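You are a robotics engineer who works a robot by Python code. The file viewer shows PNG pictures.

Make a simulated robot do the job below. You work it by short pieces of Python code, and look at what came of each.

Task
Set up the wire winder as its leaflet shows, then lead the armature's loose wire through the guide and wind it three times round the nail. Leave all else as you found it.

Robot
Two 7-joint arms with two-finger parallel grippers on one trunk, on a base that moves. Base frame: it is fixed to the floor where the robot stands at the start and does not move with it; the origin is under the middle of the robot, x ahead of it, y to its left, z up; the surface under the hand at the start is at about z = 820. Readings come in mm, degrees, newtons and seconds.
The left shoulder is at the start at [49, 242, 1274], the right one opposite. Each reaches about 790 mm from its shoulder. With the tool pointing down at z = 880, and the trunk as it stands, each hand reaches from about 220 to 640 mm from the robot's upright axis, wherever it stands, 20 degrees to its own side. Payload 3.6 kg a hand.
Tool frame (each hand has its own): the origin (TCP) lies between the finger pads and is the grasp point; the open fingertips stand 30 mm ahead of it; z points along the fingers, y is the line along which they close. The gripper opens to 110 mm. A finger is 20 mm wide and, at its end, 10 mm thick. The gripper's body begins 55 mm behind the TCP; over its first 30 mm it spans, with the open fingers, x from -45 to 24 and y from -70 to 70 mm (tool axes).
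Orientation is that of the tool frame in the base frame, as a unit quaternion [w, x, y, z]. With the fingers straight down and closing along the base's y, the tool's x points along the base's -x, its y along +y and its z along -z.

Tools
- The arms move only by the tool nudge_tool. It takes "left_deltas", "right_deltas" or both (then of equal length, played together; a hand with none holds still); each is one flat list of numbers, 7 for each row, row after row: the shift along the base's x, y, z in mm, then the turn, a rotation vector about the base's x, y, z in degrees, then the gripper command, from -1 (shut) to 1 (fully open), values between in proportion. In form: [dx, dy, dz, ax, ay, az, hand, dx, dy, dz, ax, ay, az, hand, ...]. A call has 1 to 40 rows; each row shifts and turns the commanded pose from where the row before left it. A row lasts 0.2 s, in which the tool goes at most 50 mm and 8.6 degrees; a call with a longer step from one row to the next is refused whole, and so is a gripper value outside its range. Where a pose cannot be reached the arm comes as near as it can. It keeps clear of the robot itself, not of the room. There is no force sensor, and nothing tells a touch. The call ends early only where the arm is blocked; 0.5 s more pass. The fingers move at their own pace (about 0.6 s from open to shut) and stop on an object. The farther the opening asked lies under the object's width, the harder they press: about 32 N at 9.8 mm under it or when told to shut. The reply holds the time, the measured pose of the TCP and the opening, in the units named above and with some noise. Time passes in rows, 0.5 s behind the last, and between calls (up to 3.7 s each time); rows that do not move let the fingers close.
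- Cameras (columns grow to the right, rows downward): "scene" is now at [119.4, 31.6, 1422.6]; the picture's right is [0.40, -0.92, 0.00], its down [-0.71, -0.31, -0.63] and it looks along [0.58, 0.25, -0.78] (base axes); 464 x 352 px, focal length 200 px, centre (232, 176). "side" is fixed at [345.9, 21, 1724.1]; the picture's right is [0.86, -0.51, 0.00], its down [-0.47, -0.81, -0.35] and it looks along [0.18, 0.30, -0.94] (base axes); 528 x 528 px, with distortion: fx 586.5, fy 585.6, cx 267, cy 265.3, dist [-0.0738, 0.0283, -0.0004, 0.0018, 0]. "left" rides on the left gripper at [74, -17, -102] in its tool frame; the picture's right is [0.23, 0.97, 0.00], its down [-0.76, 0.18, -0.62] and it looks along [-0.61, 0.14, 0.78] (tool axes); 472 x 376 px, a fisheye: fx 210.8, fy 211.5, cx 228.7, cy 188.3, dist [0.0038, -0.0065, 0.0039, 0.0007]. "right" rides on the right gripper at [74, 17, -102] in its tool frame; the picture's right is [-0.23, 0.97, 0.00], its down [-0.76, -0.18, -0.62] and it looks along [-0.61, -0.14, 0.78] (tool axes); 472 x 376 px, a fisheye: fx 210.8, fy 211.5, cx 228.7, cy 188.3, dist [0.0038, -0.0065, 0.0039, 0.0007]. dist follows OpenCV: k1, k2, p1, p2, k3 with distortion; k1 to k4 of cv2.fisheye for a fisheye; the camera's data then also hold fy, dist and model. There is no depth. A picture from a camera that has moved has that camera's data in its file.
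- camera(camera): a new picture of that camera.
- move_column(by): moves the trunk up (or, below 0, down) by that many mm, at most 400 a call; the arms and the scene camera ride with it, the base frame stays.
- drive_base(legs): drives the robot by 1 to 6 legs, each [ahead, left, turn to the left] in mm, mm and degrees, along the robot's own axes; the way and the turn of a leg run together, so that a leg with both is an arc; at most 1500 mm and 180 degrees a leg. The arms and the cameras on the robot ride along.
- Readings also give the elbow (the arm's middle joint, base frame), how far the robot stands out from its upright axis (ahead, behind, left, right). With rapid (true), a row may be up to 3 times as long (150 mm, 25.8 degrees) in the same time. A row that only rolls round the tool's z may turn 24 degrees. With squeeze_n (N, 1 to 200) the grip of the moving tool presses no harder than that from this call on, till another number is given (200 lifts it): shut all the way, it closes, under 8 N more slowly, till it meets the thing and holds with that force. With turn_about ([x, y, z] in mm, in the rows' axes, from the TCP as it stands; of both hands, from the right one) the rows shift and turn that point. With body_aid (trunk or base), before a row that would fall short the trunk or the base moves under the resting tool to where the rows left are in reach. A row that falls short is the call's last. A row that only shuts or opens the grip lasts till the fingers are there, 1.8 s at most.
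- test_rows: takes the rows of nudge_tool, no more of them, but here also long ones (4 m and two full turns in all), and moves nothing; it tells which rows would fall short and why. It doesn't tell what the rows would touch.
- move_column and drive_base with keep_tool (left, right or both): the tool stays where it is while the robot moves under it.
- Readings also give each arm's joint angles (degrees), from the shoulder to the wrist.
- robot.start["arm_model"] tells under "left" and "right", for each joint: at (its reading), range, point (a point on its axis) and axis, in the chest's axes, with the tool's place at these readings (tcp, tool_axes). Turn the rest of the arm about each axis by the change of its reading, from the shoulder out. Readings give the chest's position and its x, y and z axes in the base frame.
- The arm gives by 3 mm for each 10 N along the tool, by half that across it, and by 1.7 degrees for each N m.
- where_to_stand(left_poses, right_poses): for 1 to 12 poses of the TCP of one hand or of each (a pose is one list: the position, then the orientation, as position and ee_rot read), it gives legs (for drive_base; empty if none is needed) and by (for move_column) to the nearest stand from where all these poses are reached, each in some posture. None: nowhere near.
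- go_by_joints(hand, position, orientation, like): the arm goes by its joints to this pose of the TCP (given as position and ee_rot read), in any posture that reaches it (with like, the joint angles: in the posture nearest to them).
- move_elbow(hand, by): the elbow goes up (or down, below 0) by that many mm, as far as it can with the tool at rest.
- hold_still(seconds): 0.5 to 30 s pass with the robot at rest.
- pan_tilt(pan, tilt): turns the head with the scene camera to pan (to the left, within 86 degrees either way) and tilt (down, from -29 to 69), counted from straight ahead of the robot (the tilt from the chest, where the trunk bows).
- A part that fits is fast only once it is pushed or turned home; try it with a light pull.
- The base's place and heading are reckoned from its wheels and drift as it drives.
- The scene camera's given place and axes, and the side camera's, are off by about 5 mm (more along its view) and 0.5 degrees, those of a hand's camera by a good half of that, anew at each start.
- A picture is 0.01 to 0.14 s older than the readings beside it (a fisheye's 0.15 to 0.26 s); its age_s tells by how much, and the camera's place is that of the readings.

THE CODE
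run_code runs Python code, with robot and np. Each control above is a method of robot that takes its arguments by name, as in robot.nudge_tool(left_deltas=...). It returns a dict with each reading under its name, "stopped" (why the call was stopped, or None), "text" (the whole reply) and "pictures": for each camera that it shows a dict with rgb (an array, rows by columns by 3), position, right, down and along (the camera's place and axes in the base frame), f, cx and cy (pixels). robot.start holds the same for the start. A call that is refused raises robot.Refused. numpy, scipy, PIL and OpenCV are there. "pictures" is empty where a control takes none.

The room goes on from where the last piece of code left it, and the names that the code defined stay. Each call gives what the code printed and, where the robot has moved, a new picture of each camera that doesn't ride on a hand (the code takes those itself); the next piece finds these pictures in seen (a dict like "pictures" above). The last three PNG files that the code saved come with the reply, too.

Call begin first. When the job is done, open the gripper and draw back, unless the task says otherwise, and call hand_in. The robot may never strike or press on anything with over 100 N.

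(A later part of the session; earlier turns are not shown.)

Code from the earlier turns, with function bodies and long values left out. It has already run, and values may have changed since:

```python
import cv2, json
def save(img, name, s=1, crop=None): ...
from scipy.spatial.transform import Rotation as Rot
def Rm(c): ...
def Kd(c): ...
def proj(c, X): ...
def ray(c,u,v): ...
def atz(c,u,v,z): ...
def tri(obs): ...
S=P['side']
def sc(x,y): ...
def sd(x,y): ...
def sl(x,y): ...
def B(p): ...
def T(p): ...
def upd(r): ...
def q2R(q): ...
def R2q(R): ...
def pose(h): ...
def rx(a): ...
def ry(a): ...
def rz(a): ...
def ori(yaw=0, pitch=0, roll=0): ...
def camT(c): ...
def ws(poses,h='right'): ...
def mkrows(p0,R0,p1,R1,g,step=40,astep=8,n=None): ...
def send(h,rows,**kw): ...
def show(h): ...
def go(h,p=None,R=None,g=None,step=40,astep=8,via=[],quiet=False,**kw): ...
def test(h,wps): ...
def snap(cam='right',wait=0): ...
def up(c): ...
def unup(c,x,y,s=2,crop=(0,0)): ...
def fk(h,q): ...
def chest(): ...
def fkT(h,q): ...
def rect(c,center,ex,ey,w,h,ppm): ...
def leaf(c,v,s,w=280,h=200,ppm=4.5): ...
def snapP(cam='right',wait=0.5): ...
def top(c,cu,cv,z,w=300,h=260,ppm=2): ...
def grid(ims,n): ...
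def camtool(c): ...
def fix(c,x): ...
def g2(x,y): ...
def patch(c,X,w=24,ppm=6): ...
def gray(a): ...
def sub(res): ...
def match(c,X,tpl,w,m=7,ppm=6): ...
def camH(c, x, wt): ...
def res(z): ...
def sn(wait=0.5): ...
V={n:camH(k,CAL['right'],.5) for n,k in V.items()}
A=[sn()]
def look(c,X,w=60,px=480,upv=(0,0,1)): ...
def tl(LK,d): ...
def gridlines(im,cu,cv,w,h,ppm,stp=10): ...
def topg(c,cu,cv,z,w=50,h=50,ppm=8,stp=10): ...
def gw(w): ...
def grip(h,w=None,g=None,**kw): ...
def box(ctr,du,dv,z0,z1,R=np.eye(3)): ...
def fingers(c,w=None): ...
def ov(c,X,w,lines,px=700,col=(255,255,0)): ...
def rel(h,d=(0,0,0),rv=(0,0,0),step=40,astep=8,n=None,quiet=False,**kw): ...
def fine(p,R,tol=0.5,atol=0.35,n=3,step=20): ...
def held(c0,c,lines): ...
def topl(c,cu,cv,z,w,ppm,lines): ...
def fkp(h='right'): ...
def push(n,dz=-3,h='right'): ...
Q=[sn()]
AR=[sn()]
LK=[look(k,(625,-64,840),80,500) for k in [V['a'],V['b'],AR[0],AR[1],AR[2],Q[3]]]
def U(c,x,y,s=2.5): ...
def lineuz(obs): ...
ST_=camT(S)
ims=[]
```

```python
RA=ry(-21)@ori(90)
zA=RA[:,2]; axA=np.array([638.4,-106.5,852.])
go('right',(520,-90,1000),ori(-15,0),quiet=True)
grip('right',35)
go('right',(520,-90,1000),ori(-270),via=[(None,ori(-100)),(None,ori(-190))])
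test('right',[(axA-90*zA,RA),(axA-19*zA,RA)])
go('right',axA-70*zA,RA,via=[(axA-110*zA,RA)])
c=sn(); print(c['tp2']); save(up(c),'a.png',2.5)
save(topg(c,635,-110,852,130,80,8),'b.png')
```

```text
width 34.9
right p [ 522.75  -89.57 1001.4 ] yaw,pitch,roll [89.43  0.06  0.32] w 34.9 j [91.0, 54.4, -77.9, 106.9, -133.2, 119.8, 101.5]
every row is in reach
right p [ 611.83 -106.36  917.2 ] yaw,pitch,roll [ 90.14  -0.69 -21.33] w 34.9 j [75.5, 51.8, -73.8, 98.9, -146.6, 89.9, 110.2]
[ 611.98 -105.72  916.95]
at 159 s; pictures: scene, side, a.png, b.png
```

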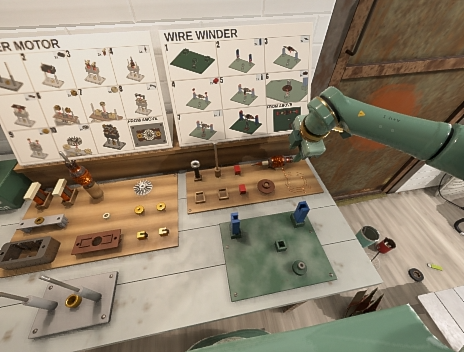

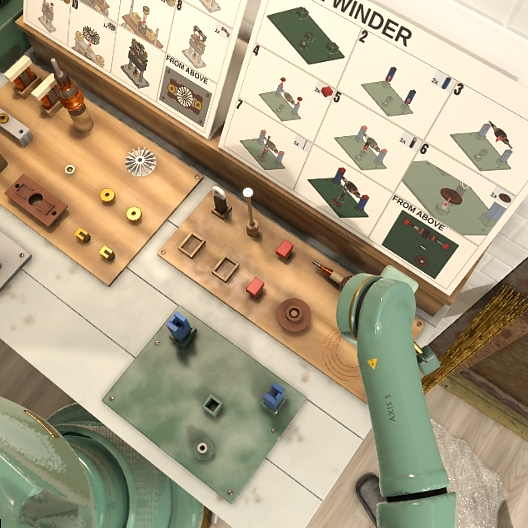

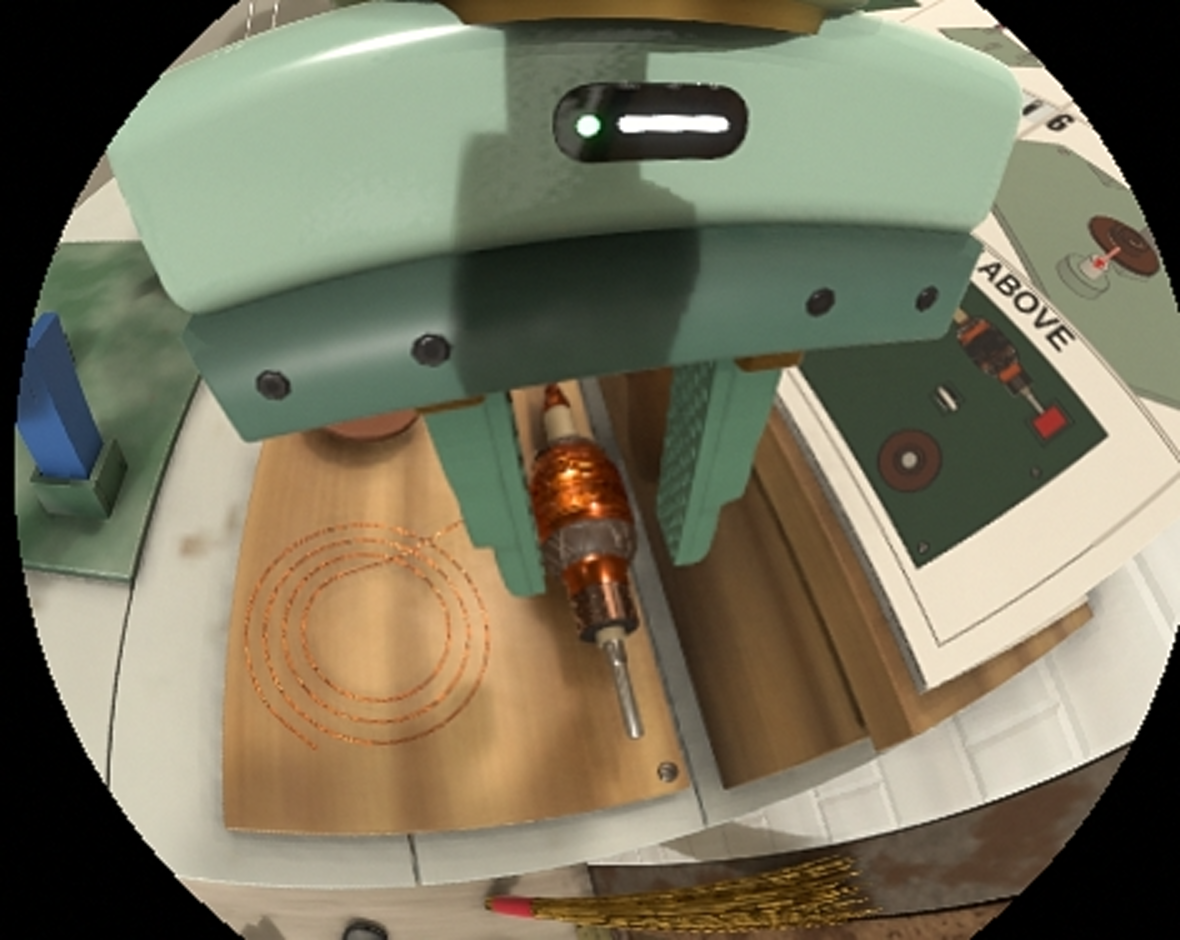

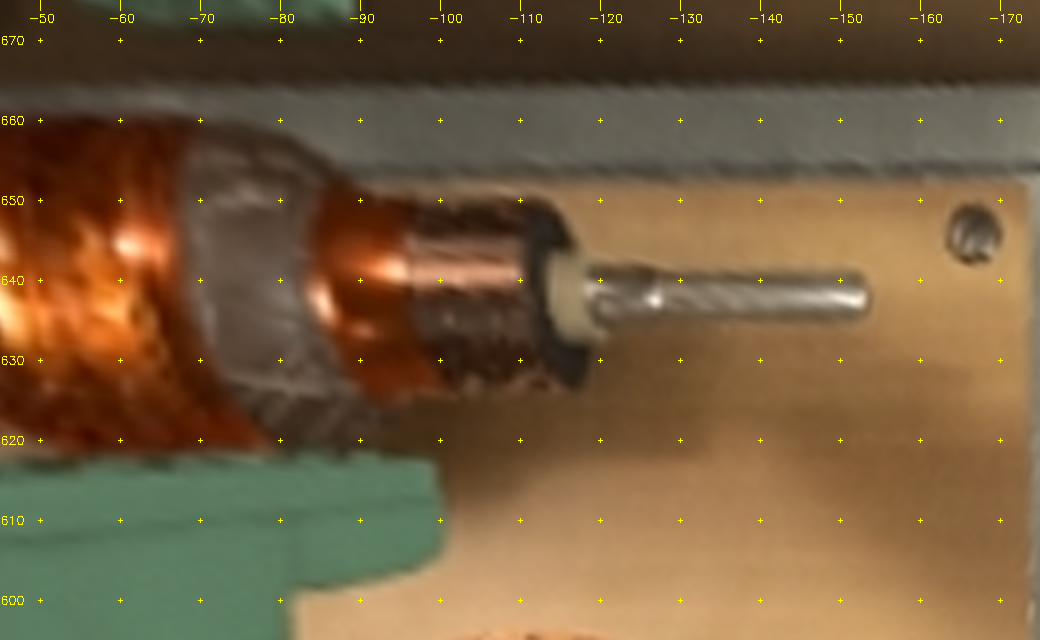

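```python
axA=np.array([638.1,-105.5,852.])
def goc(c,p,R,**kw):
    rel('right',np.array(p)-c['tp2'],Rot.from_matrix(R@c['tR2'].T).as_rotvec(degrees=True),**kw)
goc(c,axA-35*zA,RA,step=15); c=sn(); print(c['tp2'],axA-35*zA)
goc(c,axA-19*zA,RA,step=8); c=sn(); print(c['tp2'],axA-19*zA)
def cyl(p0,p1,r,n=16):
    p0=np.array(p0,float);p1=np.array(p1,float);a=(p1-p0)/np.linalg.norm(p1-p0)
    e1=np.cross(a,[0,0,1] if abs(a[2])<.9 else [1,0,0]);e1/=np.linalg.norm(e1);e2=np.cross(a,e1)
    t=np.linspace(0,2*np.pi,n+1)[:,None]; cc=r*(np.cos(t)*e1+np.sin(t)*e2)
    return [p0+cc,p1+cc,np.array([p0,p1])]
LAR=cyl((638.1,-153.6,852),(638.6,26.3,852),3)+cyl((638.2,-116.5,852),(638.3,-93,852),11.5)[:2]
save(ov(c,axA+[0,-15,0],110,LAR+fingers(c),900),'a.png')
```

```text
right p [ 626.64 -106.    883.7 ] yaw,pitch,roll [ 90.12   0.25 -20.84] w 34.9 j [73.8, 49.5, -75.2, 93.1, -144.6, 83.9, 110.4]
[ 625.43 -105.52  884.32] [ 625.56 -105.5   884.68]
right p [ 630.91 -105.41  869.9 ] yaw,pitch,roll [ 90.03  -0.22 -21.15] w 34.9 j [72.6, 48.1, -75.4, 90.8, -145.7, 82.2, 110.7]
[ 631.16 -105.99  869.98] [ 631.29 -105.5   869.74]
at 162 s; pictures: scene, side, a.png
```

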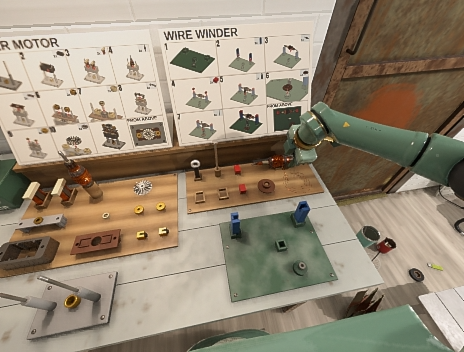

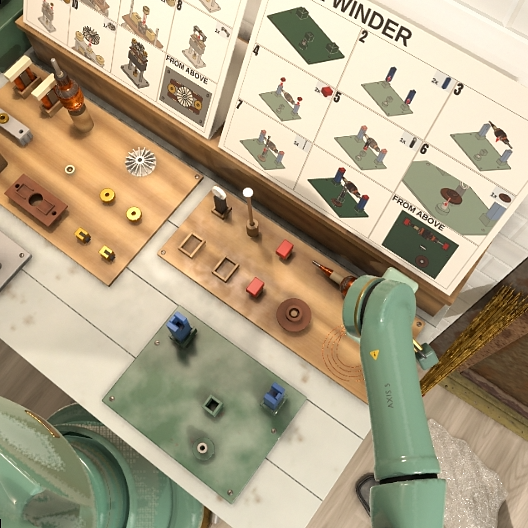

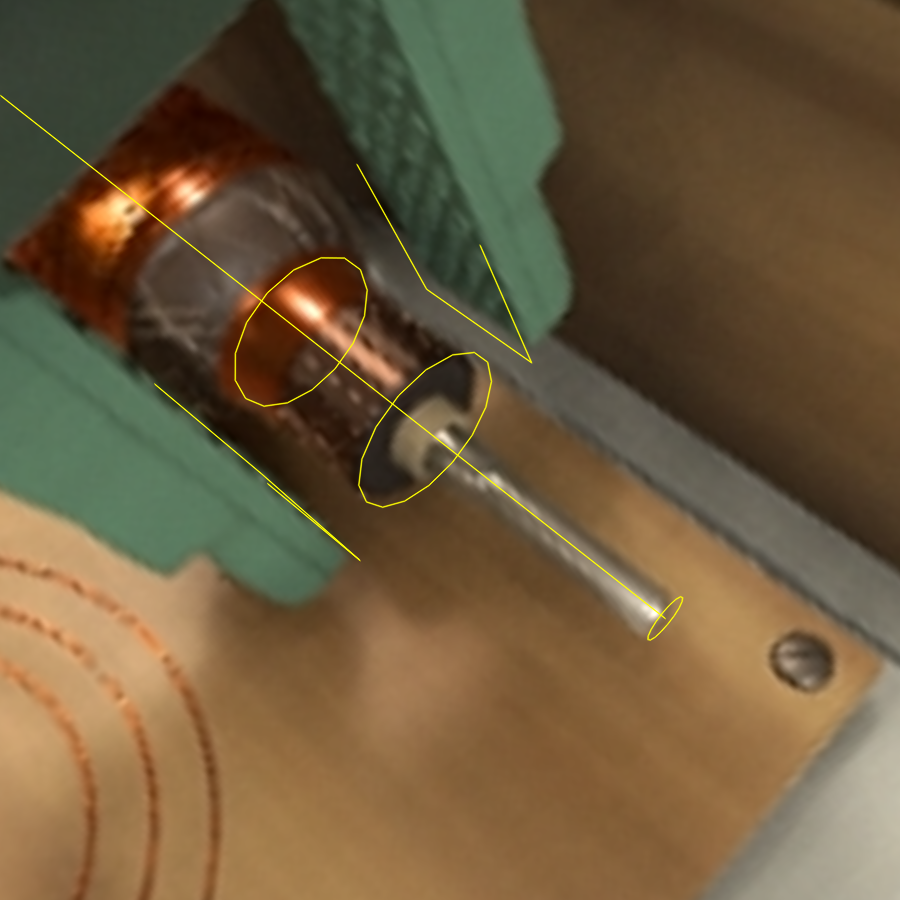

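```python
rel('right',(0,0.8,0),n=1,quiet=True)
grip('right',g=-1)
cg=sn(); print(cg['tp2'])
rel('right',(0,0,12),step=4)
c=sn(1.0); print(c['tp2'])
save(np.hstack([ov(cg,axA+[0,-15,0],110,LAR,700),ov(c,axA+[0,-15,12],110,held(cg,c,LAR),700)]),'a.png')
```

```text
width 21.4
[ 630.52 -104.76  870.18]
right p [ 631.25 -105.88  880.6 ] yaw,pitch,roll [ 90.03  -0.25 -20.9 ] w 21.4 j [73.9, 48.5, -75.4, 91.7, -145.5, 84.0, 110.1]
[ 631.48 -105.5   880.52]
at 166 s; pictures: scene, side, a.png
```

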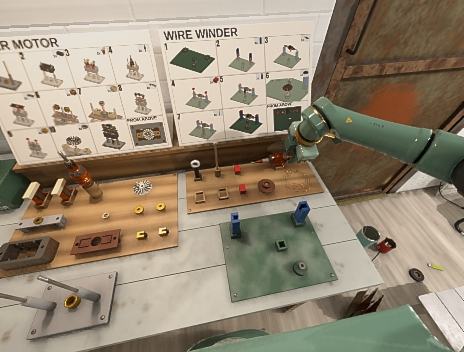

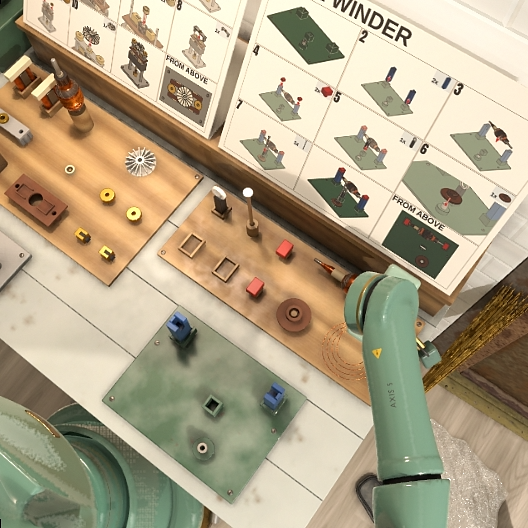

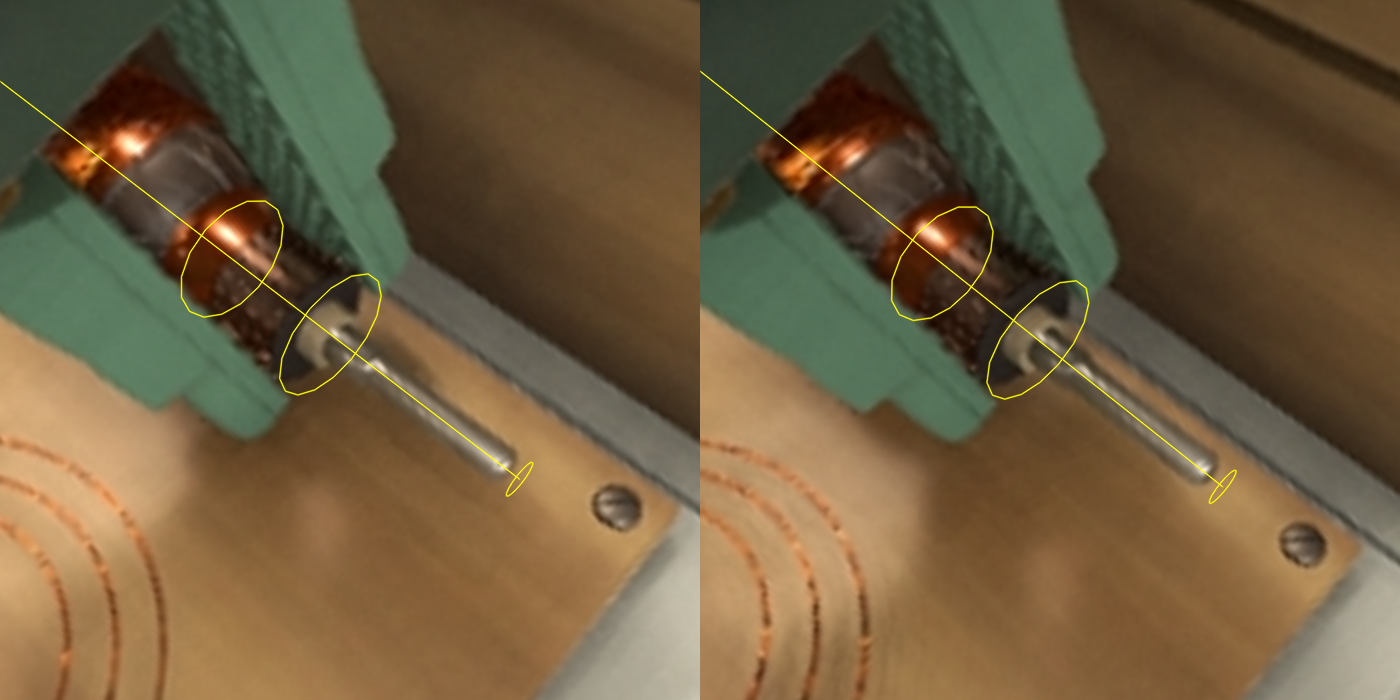

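```python
rel('right',(-20,0,70),step=12)
c=sn(1.0); print(c['tp2'])
save(ov(c,c['tp2']+[7,-15,-18],110,held(cg,c,LAR),700),'a.png')
save(up(c),'b.png',2.5)
s_=snap('scene'); 
s2=snap('side')
save(np.hstack([look(s_,(600,-70,880),260,700)[0],look(s2,(600,-70,880),260,700,(1,0,0))[0]]),'c.png')
```

```text
right p [ 611.99 -105.23  951.3 ] yaw,pitch,roll [ 90.16  -0.05 -21.04] w 21.4 j [80.7, 53.0, -74.2, 100.8, -143.9, 94.0, 108.7]
[ 611.62 -104.66  950.51]
at 168 s; pictures: scene, side, a.png, b.png, c.png
```

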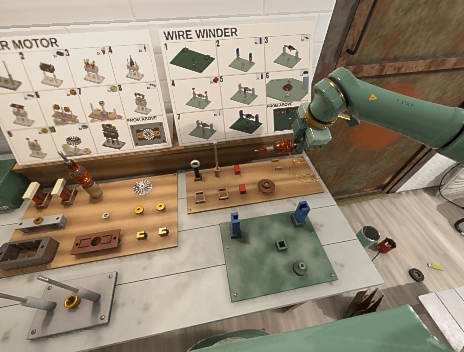

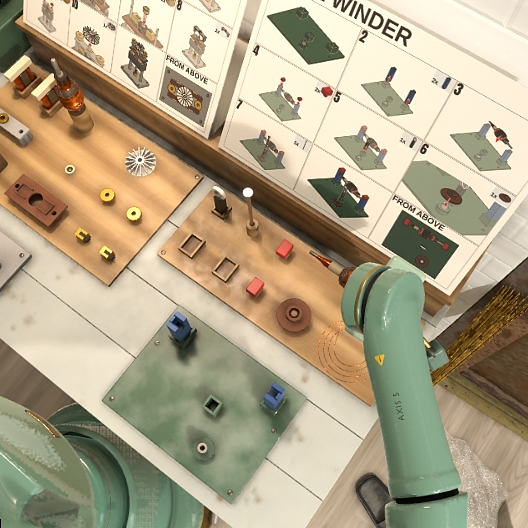

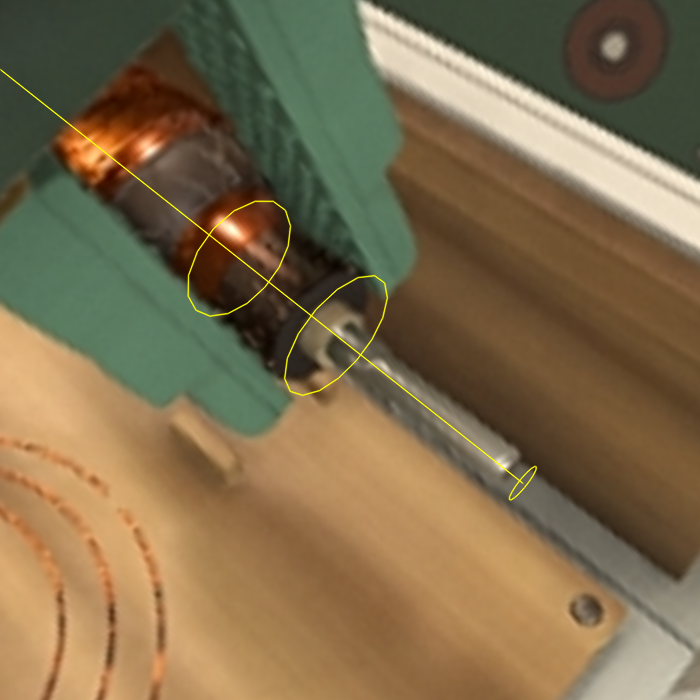

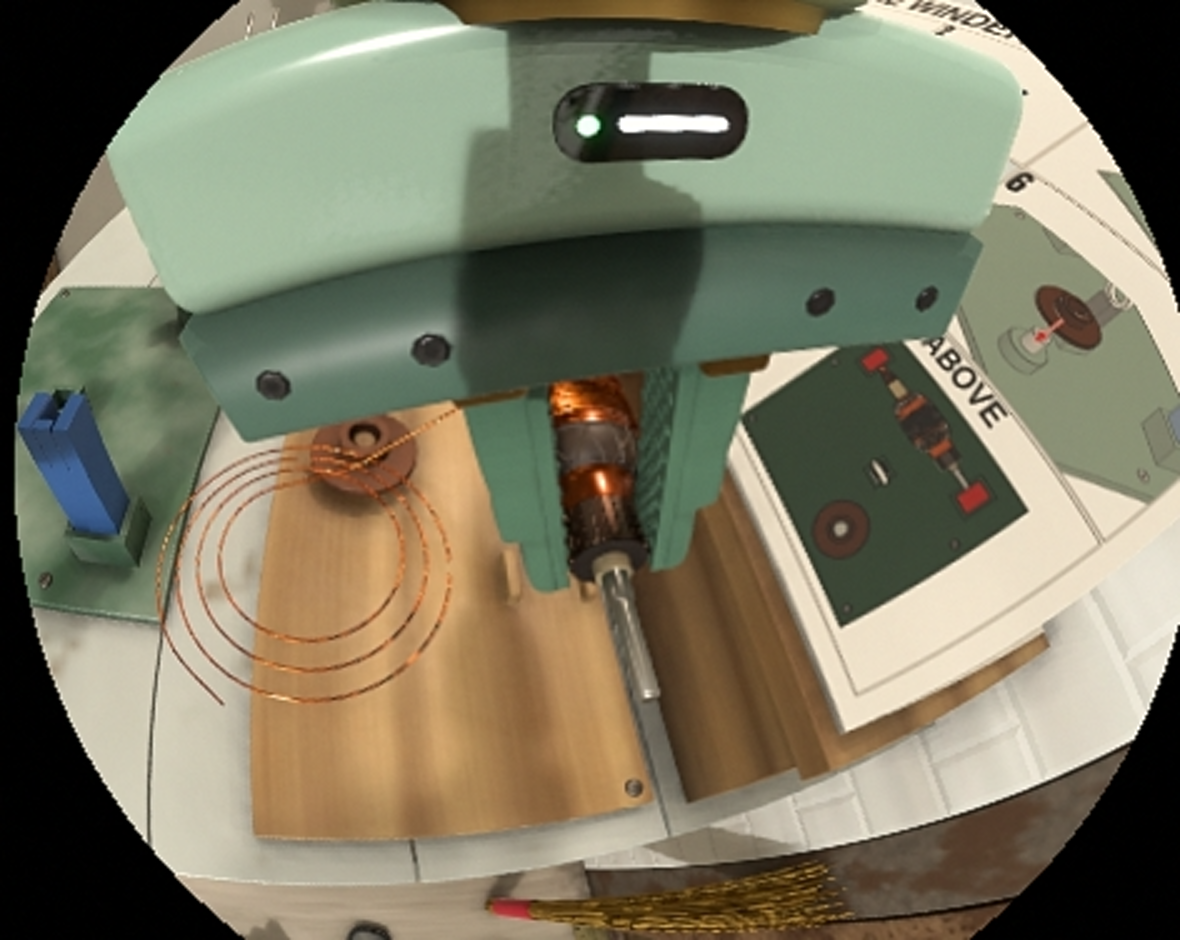

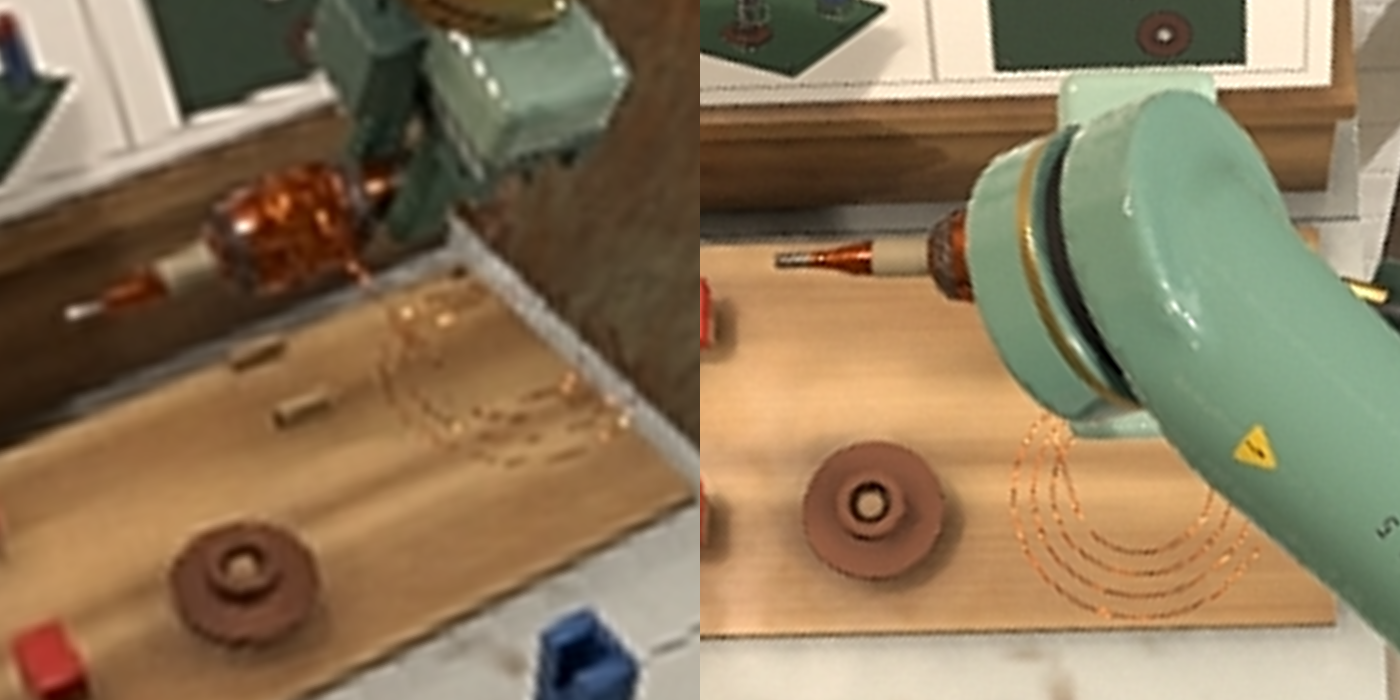

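```python
# armature model in the grasp frame, updated by the slight shift seen at closing
LAR=cyl((638.1,-152.0,852),(638.6,27.9,852),3)
def armpts(c): 
    l=held(cg,c,[LAR[2]])[0]; return l
print(armpts(c))
tgt=np.array([425.3,35.5,0])
off=armpts(c).mean(0)-c['tp2']; print(off)
p1=np.array([tgt[0]-off[0],tgt[1]-off[1],975-off[2]])
go('right',p1,RA,via=[((560,-100,p1[2]),RA)],step=15)
rel('right',(0,0,-45),step=10)
c=sn(1.0); print(c['tp2'],armpts(c))
s_=snap('scene'); s2=snap('side')
save(up(c),'a.png',2.5)
save(np.hstack([look(s_,(400,35,900),260,700)[0],look(s2,(400,35,900),260,700,(1,0,0))[0]]),'c.png')
```

```text
[[ 619.17 -151.79  932.05]
 [ 619.74   28.11  933.1 ]]
[  7.83  42.82 -17.94]
right p [426.79 -12.46 994.4 ] yaw,pitch,roll [ 89.96  -0.11 -20.67] w 21.4 j [87.1, 54.3, -77.7, 143.9, -153.1, 118.7, 136.0]
right p [426.98 -10.47 948.1 ] yaw,pitch,roll [ 90.04  -0.22 -20.74] w 21.4 j [80.3, 54.4, -81.9, 142.9, -160.6, 114.0, 138.2]
[426.1  -10.49 949.4 ] [[433.44 -57.67 930.96]
 [434.47 122.23 931.78]]
at 175 s; pictures: scene, side, a.png, c.png
```

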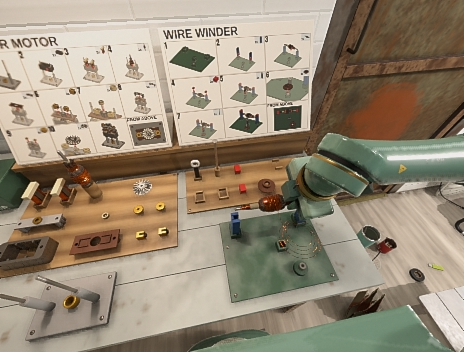

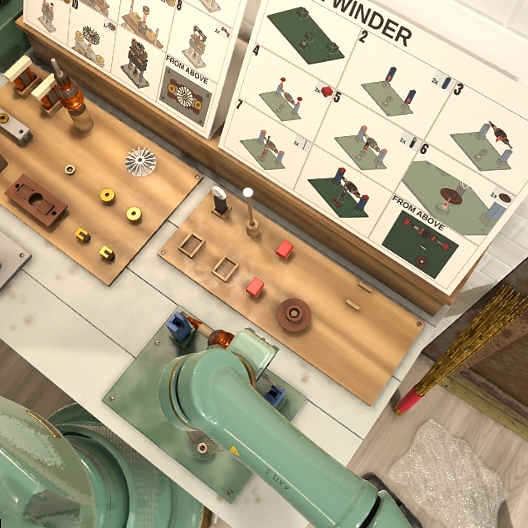

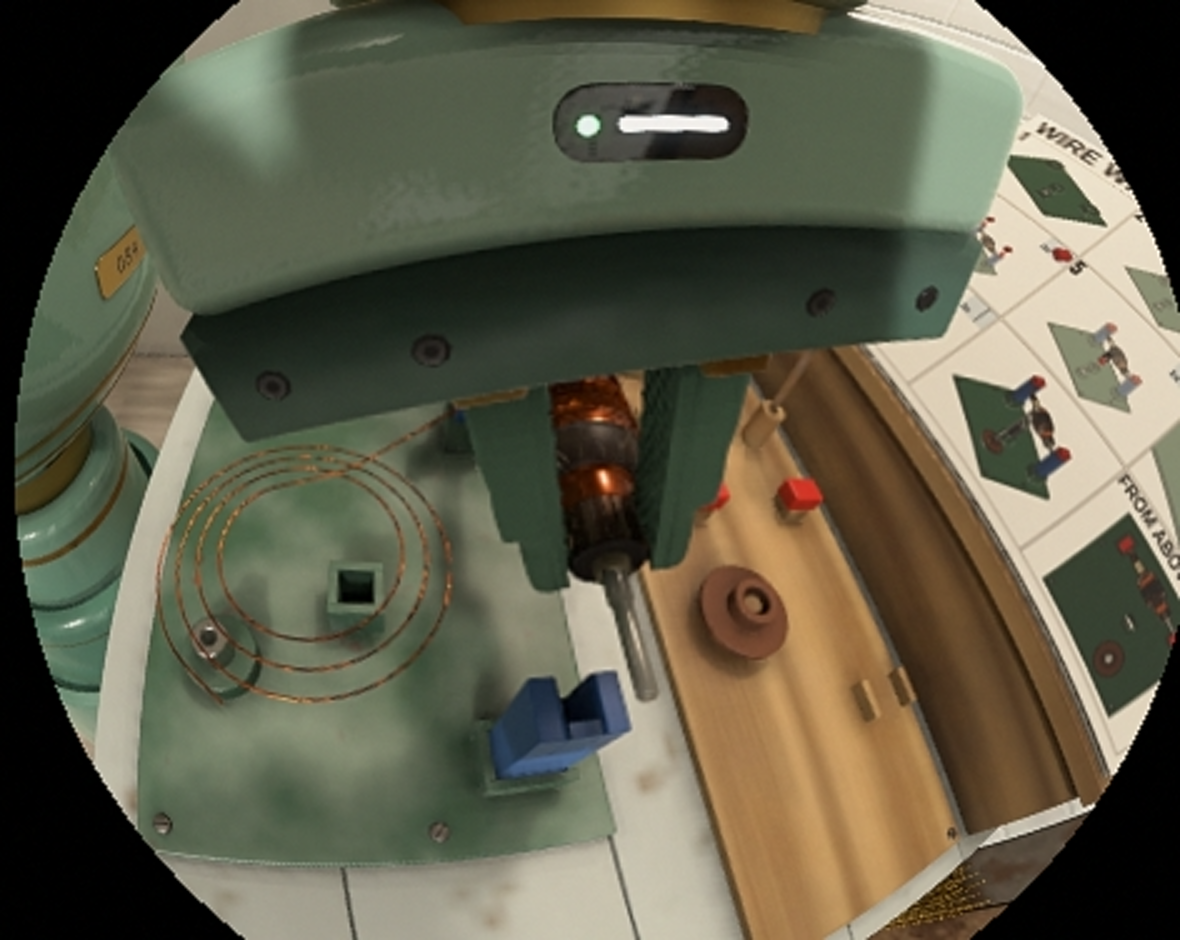

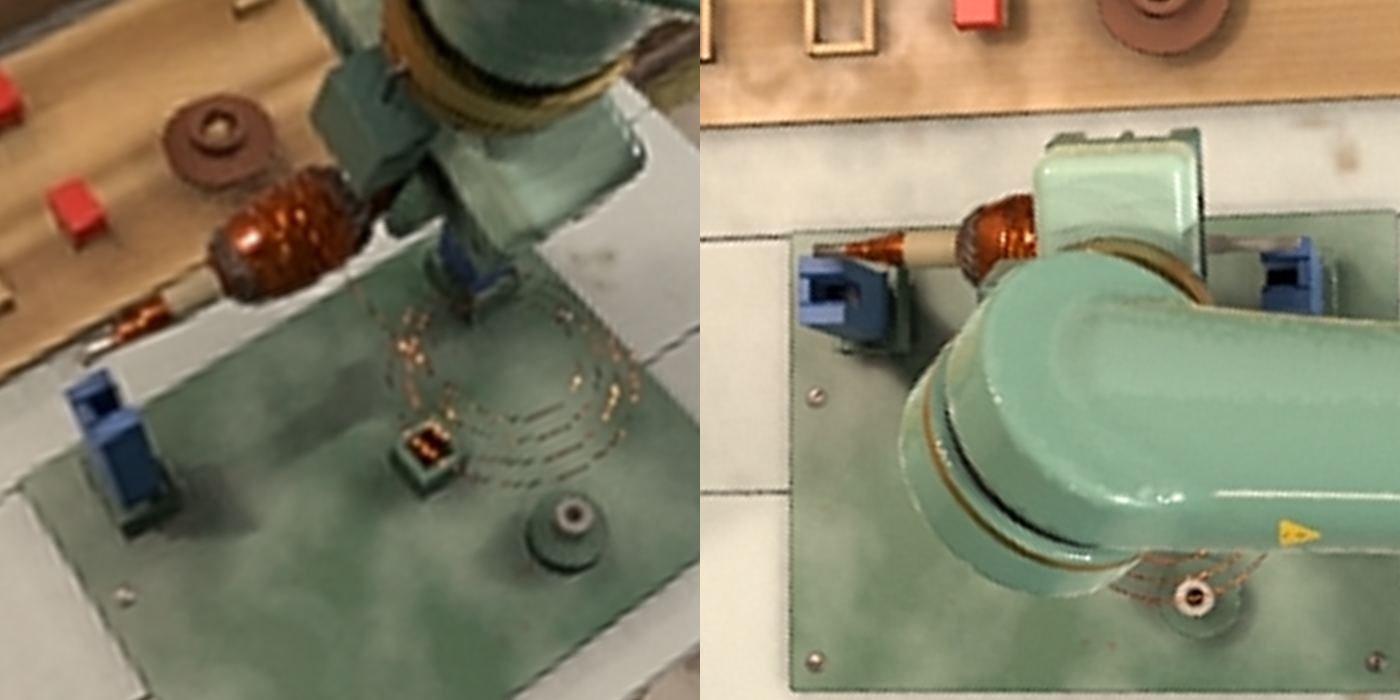

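```python
RA2=ry(-5)@ori(90)
def arm_to(c,ctr,R,**kw):
    loc=c['tR2'].T@(armpts(c).mean(0)-c['tp2'])
    goc(c,np.array(ctr)-R@loc,R,**kw)
arm_to(c,(425.3,35.3,930),RA2,astep=3)
c=sn(1.0); print(c['tp2'],armpts(c))
arm_to(c,(425.3,35.3,918),RA2,step=6)
c=sn(1.0); print(c['tp2'],armpts(c))
s_=snap('scene'); s2=snap('side')
PL=box((425,122.2),25.2,17.6,850,910); PR=box((425.6,-51.3),25.2,17.6,850,910)
def views(c,s_,s2):
    L=held(cg,c,LAR)
    a=np.hstack([ov(c,(425,-48,910),50,L+PR[1:2],500),ov(s2,(425,120,910),50,L+PL[1:2],500),ov(s_,(425,120,910),50,L+PL[1:2],500)])
    b=np.hstack([ov(c,(425,-48,910),50,[],500),ov(s2,(425,120,910),50,[],500),ov(s_,(425,120,910),50,[],500)])
    return np.vstack([a,b])
save(views(c,s_,s2),'a.png')
```

```text
right p [422.51  -7.94 950.7 ] yaw,pitch,roll [89.71 -0.13 -5.18] w 21.4 j [81.3, 51.4, -78.0, 133.6, -143.8, 117.1, 130.8]
[422.16  -7.62 949.27] [[423.99 -54.72 929.32]
 [426.36 125.16 930.65]]
right p [423.87  -8.83 937.3 ] yaw,pitch,roll [90.28 -0.37 -5.05] w 21.4 j [79.8, 51.4, -79.0, 133.0, -145.2, 115.7, 130.7]
[423.16  -8.77 937.33] [[425.39 -55.97 917.66]
 [426.11 123.93 917.93]]
at 179 s; pictures: scene, side, a.png
```

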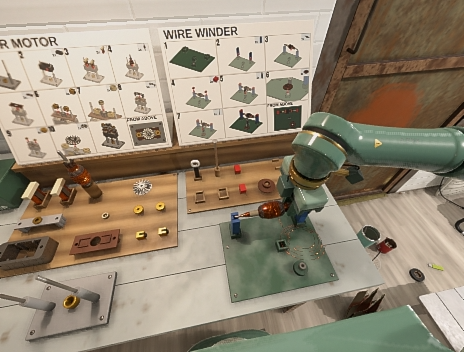

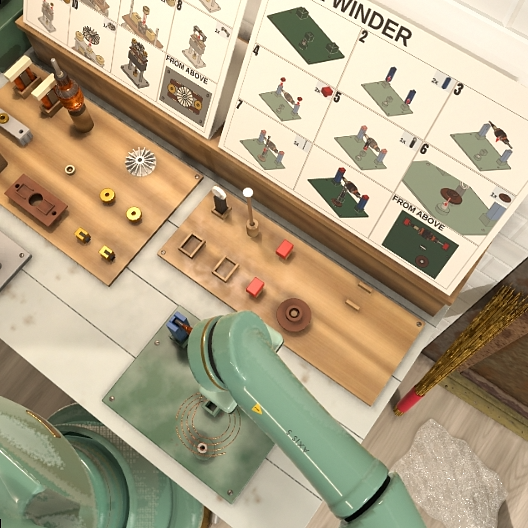

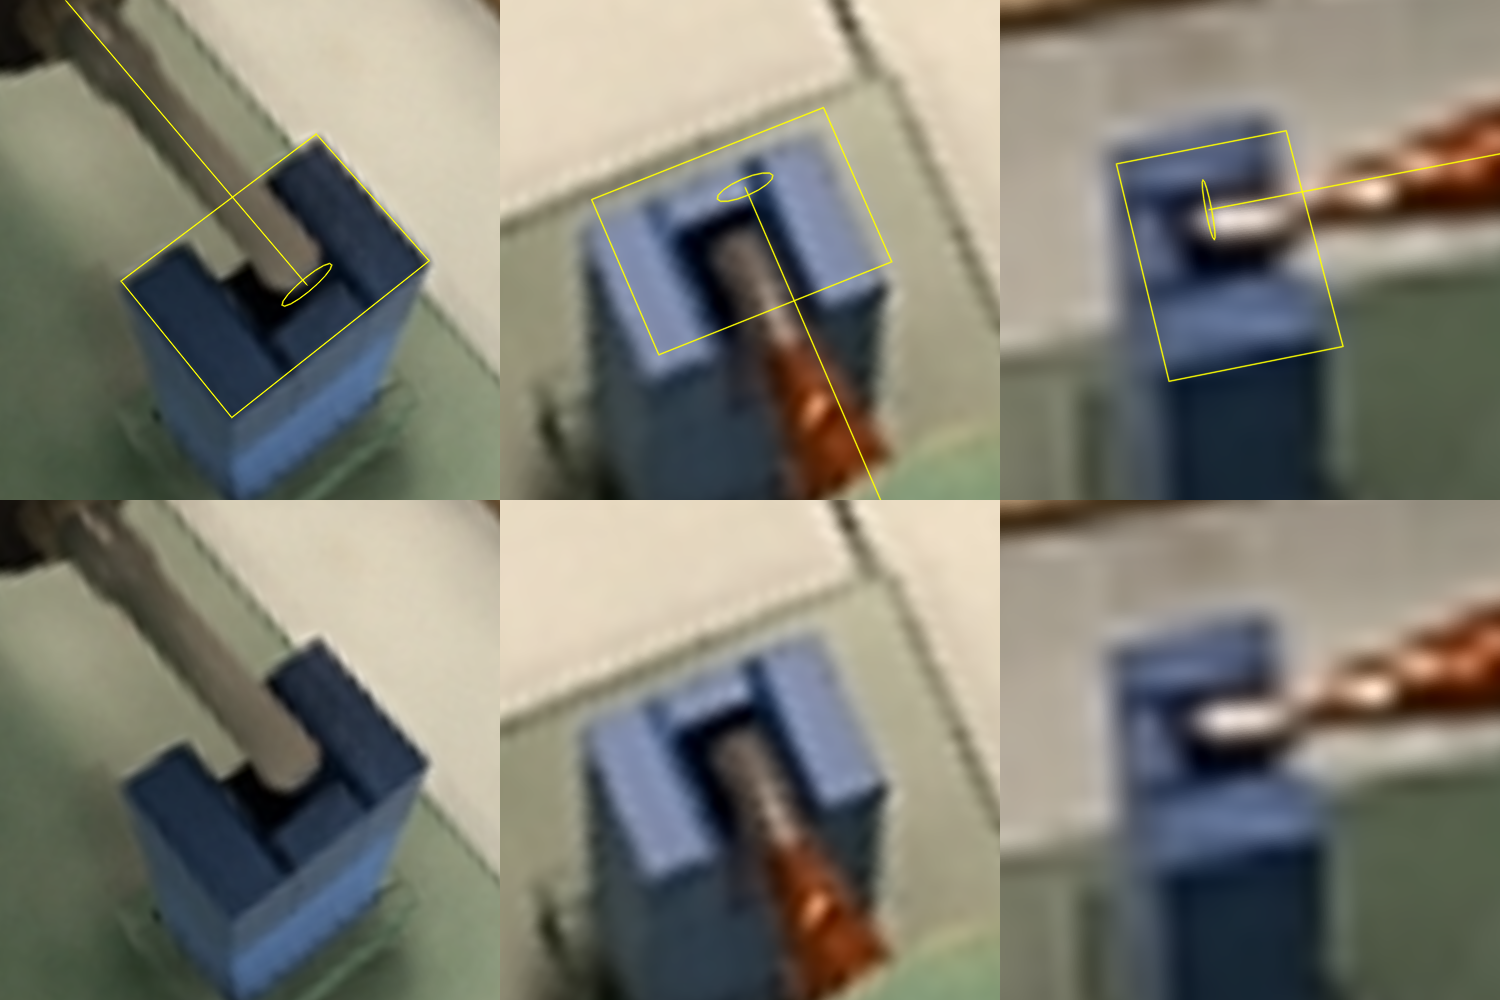

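```python
rel('right',(0,0.9,0),(1.6,0,0),n=2)
rel('right',(0,0,-4),n=2)
c=sn(0.5); print(c['tp2'],armpts(c))
s_=snap('scene'); s2=snap('side')
save(views(c,s_,s2),'a.png')
```

```text
right p [423.71  -8.44 937.1 ] yaw,pitch,roll [90.19  1.32 -4.9 ] w 21.4 j [78.6, 52.2, -77.7, 133.1, -144.1, 114.1, 130.7]
right p [423.2   -8.12 933.7 ] yaw,pitch,roll [90.19  1.38 -5.  ] w 21.4 j [78.0, 52.2, -77.8, 132.9, -144.4, 113.5, 130.9]
[423.26  -7.35 933.96] [[425.43 -53.96 912.94]
 [426.25 125.86 918.38]]
at 182 s; pictures: scene, side, a.png
```

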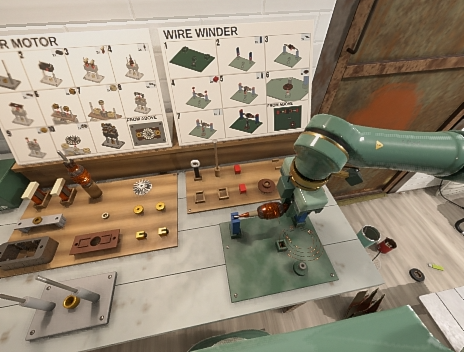

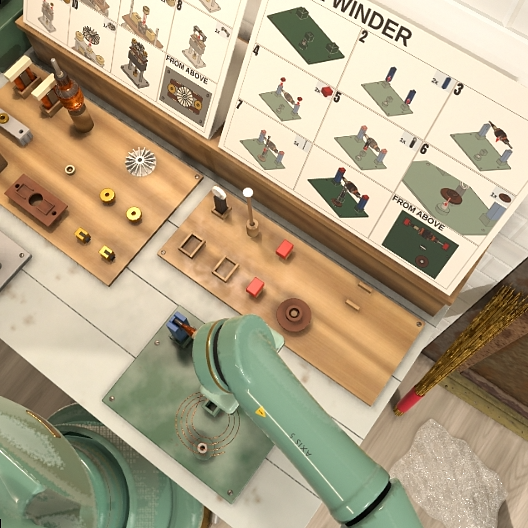

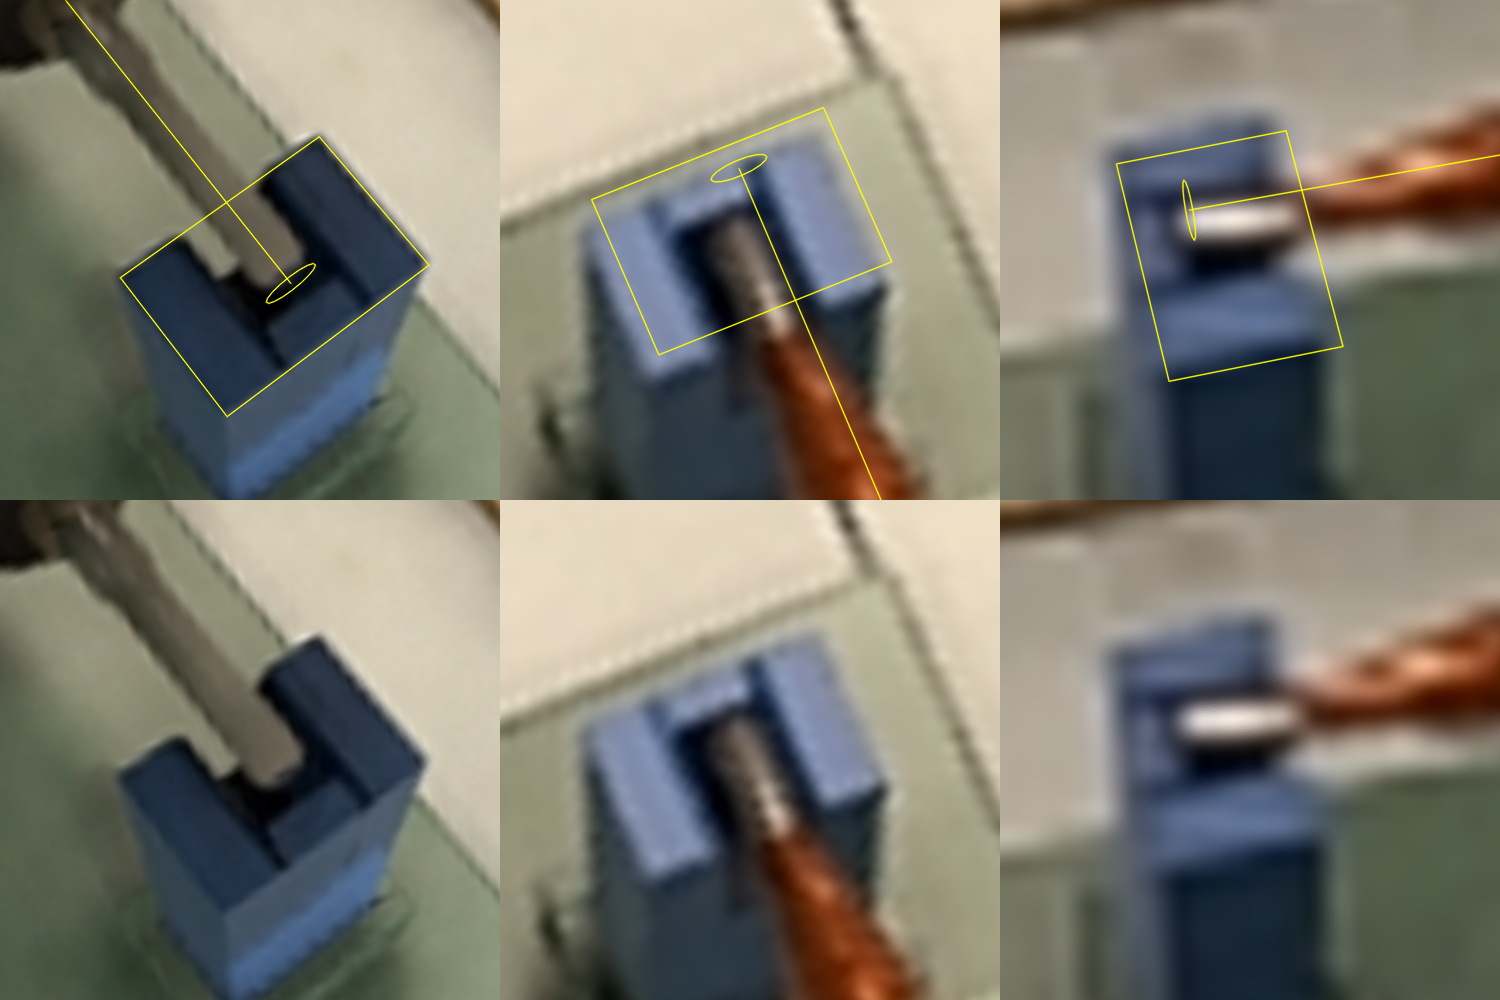

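```python
push(3,-3.5)
c=sn(0.5); print(c['tp2'],armpts(c))
s_=snap('scene'); s2=snap('side')
save(views(c,s_,s2),'a.png')
```

```text
cmd 930.1 [424.04  -7.93 930.5 ] fk [423.07  -7.67 930.71] w 21.4
cmd 926.6 [422.54  -7.62 927.7 ] fk [423.89  -7.95 926.99] w 21.4
cmd 923.1 [422.22  -7.6  922.7 ] fk [422.59  -8.04 923.13] w 21.4
[422.24  -6.92 923.07] [[424.37 -53.54 902.04]
 [425.17 126.28 907.47]]
at 184 s; pictures: scene, side, a.png
```

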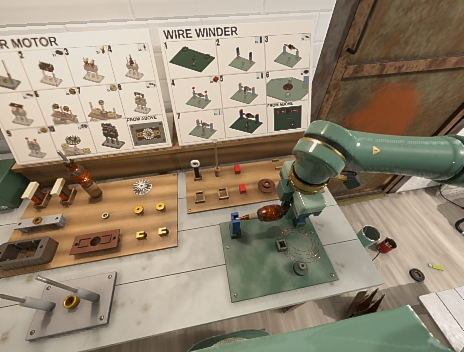

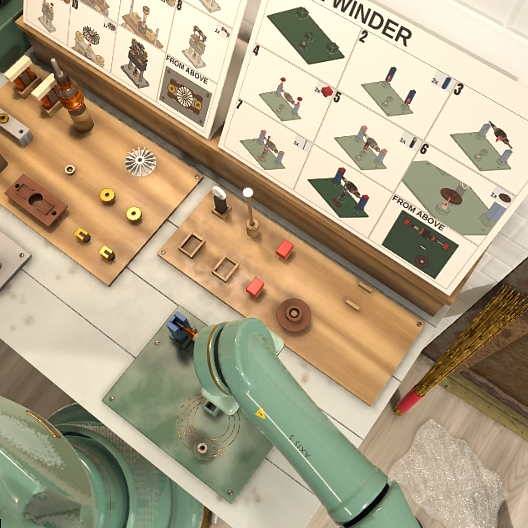

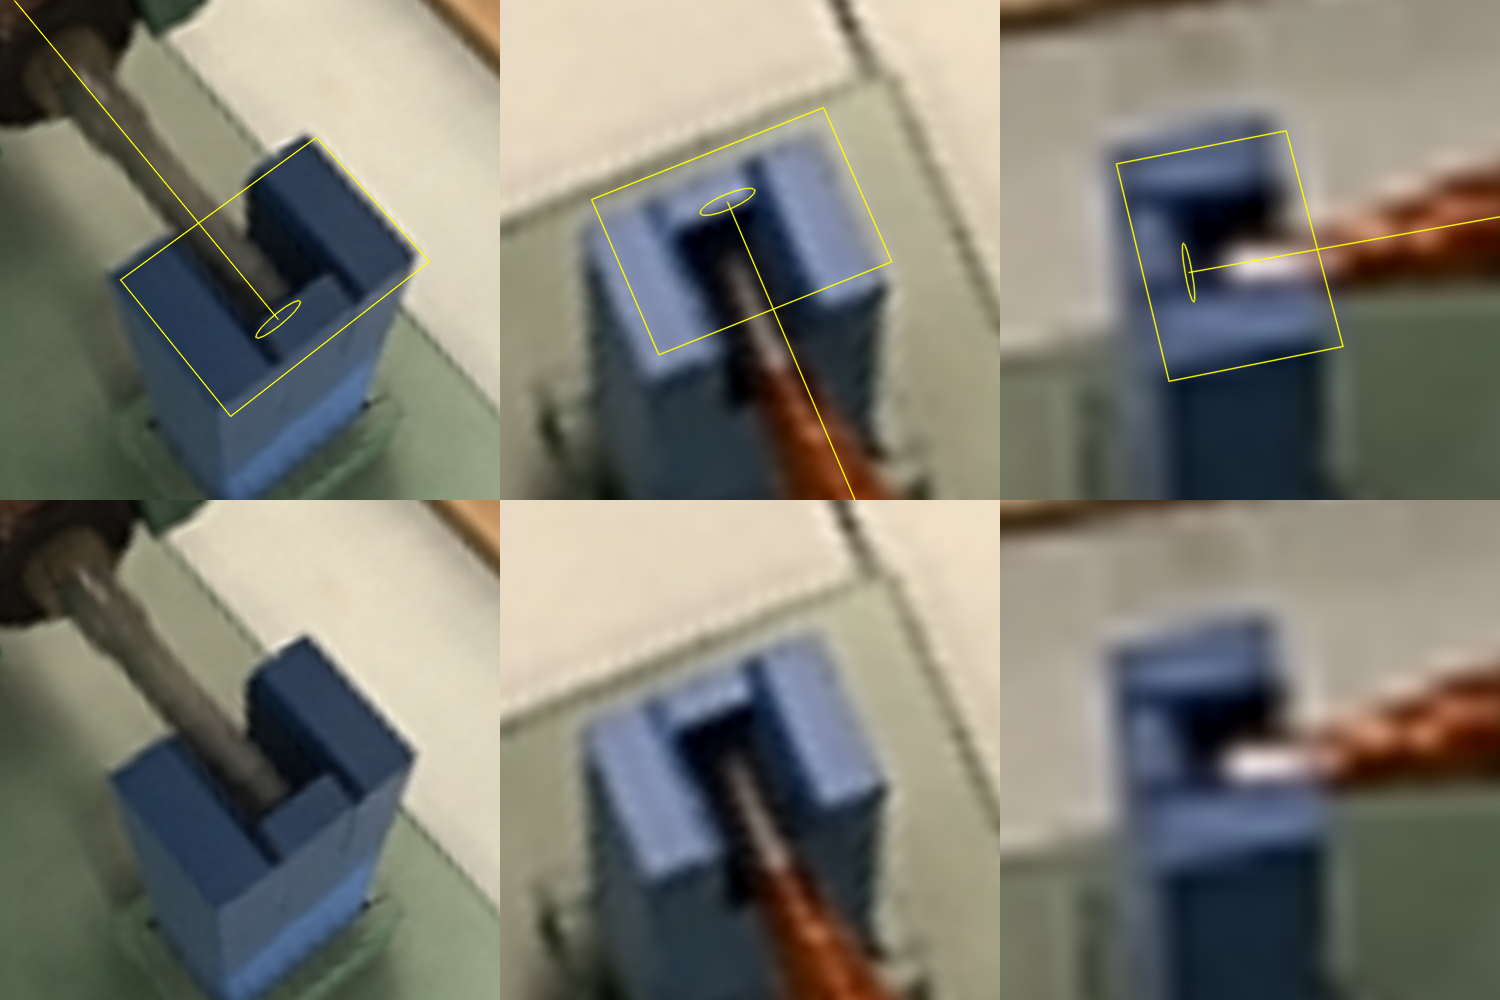

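```python
push(6,-2.5)
c=sn(0.5); print(c['tp2'],armpts(c))
s_=snap('scene'); s2=snap('side')
save(views(c,s_,s2),'a.png'); save(up(c),'b.png',2)
```

```text
cmd 920.3 [422.37  -8.53 921.  ] fk [422.51  -7.8  921.23] w 21.4
cmd 917.8 [423.82  -6.64 917.6 ] fk [423.3   -6.99 918.05] w 21.4
cmd 915.3 [423.11  -6.78 916.4 ] fk [423.13  -7.51 916.59] w 21.4
cmd 912.8 [423.64  -8.09 914.  ] fk [423.28  -7.52 914.74] w 21.4
cmd 910.3 [423.18  -5.83 912.4 ] fk [423.61  -7.75 913.1 ] w 21.4
cmd 907.8 [422.33  -7.86 910.2 ] fk [423.01  -7.52 910.67] w 21.4
[422.14  -7.01 910.61] [[424.2  -53.4  889.09]
 [425.52 126.34 896.44]]
at 189 s; pictures: scene, side, a.png, b.png
```

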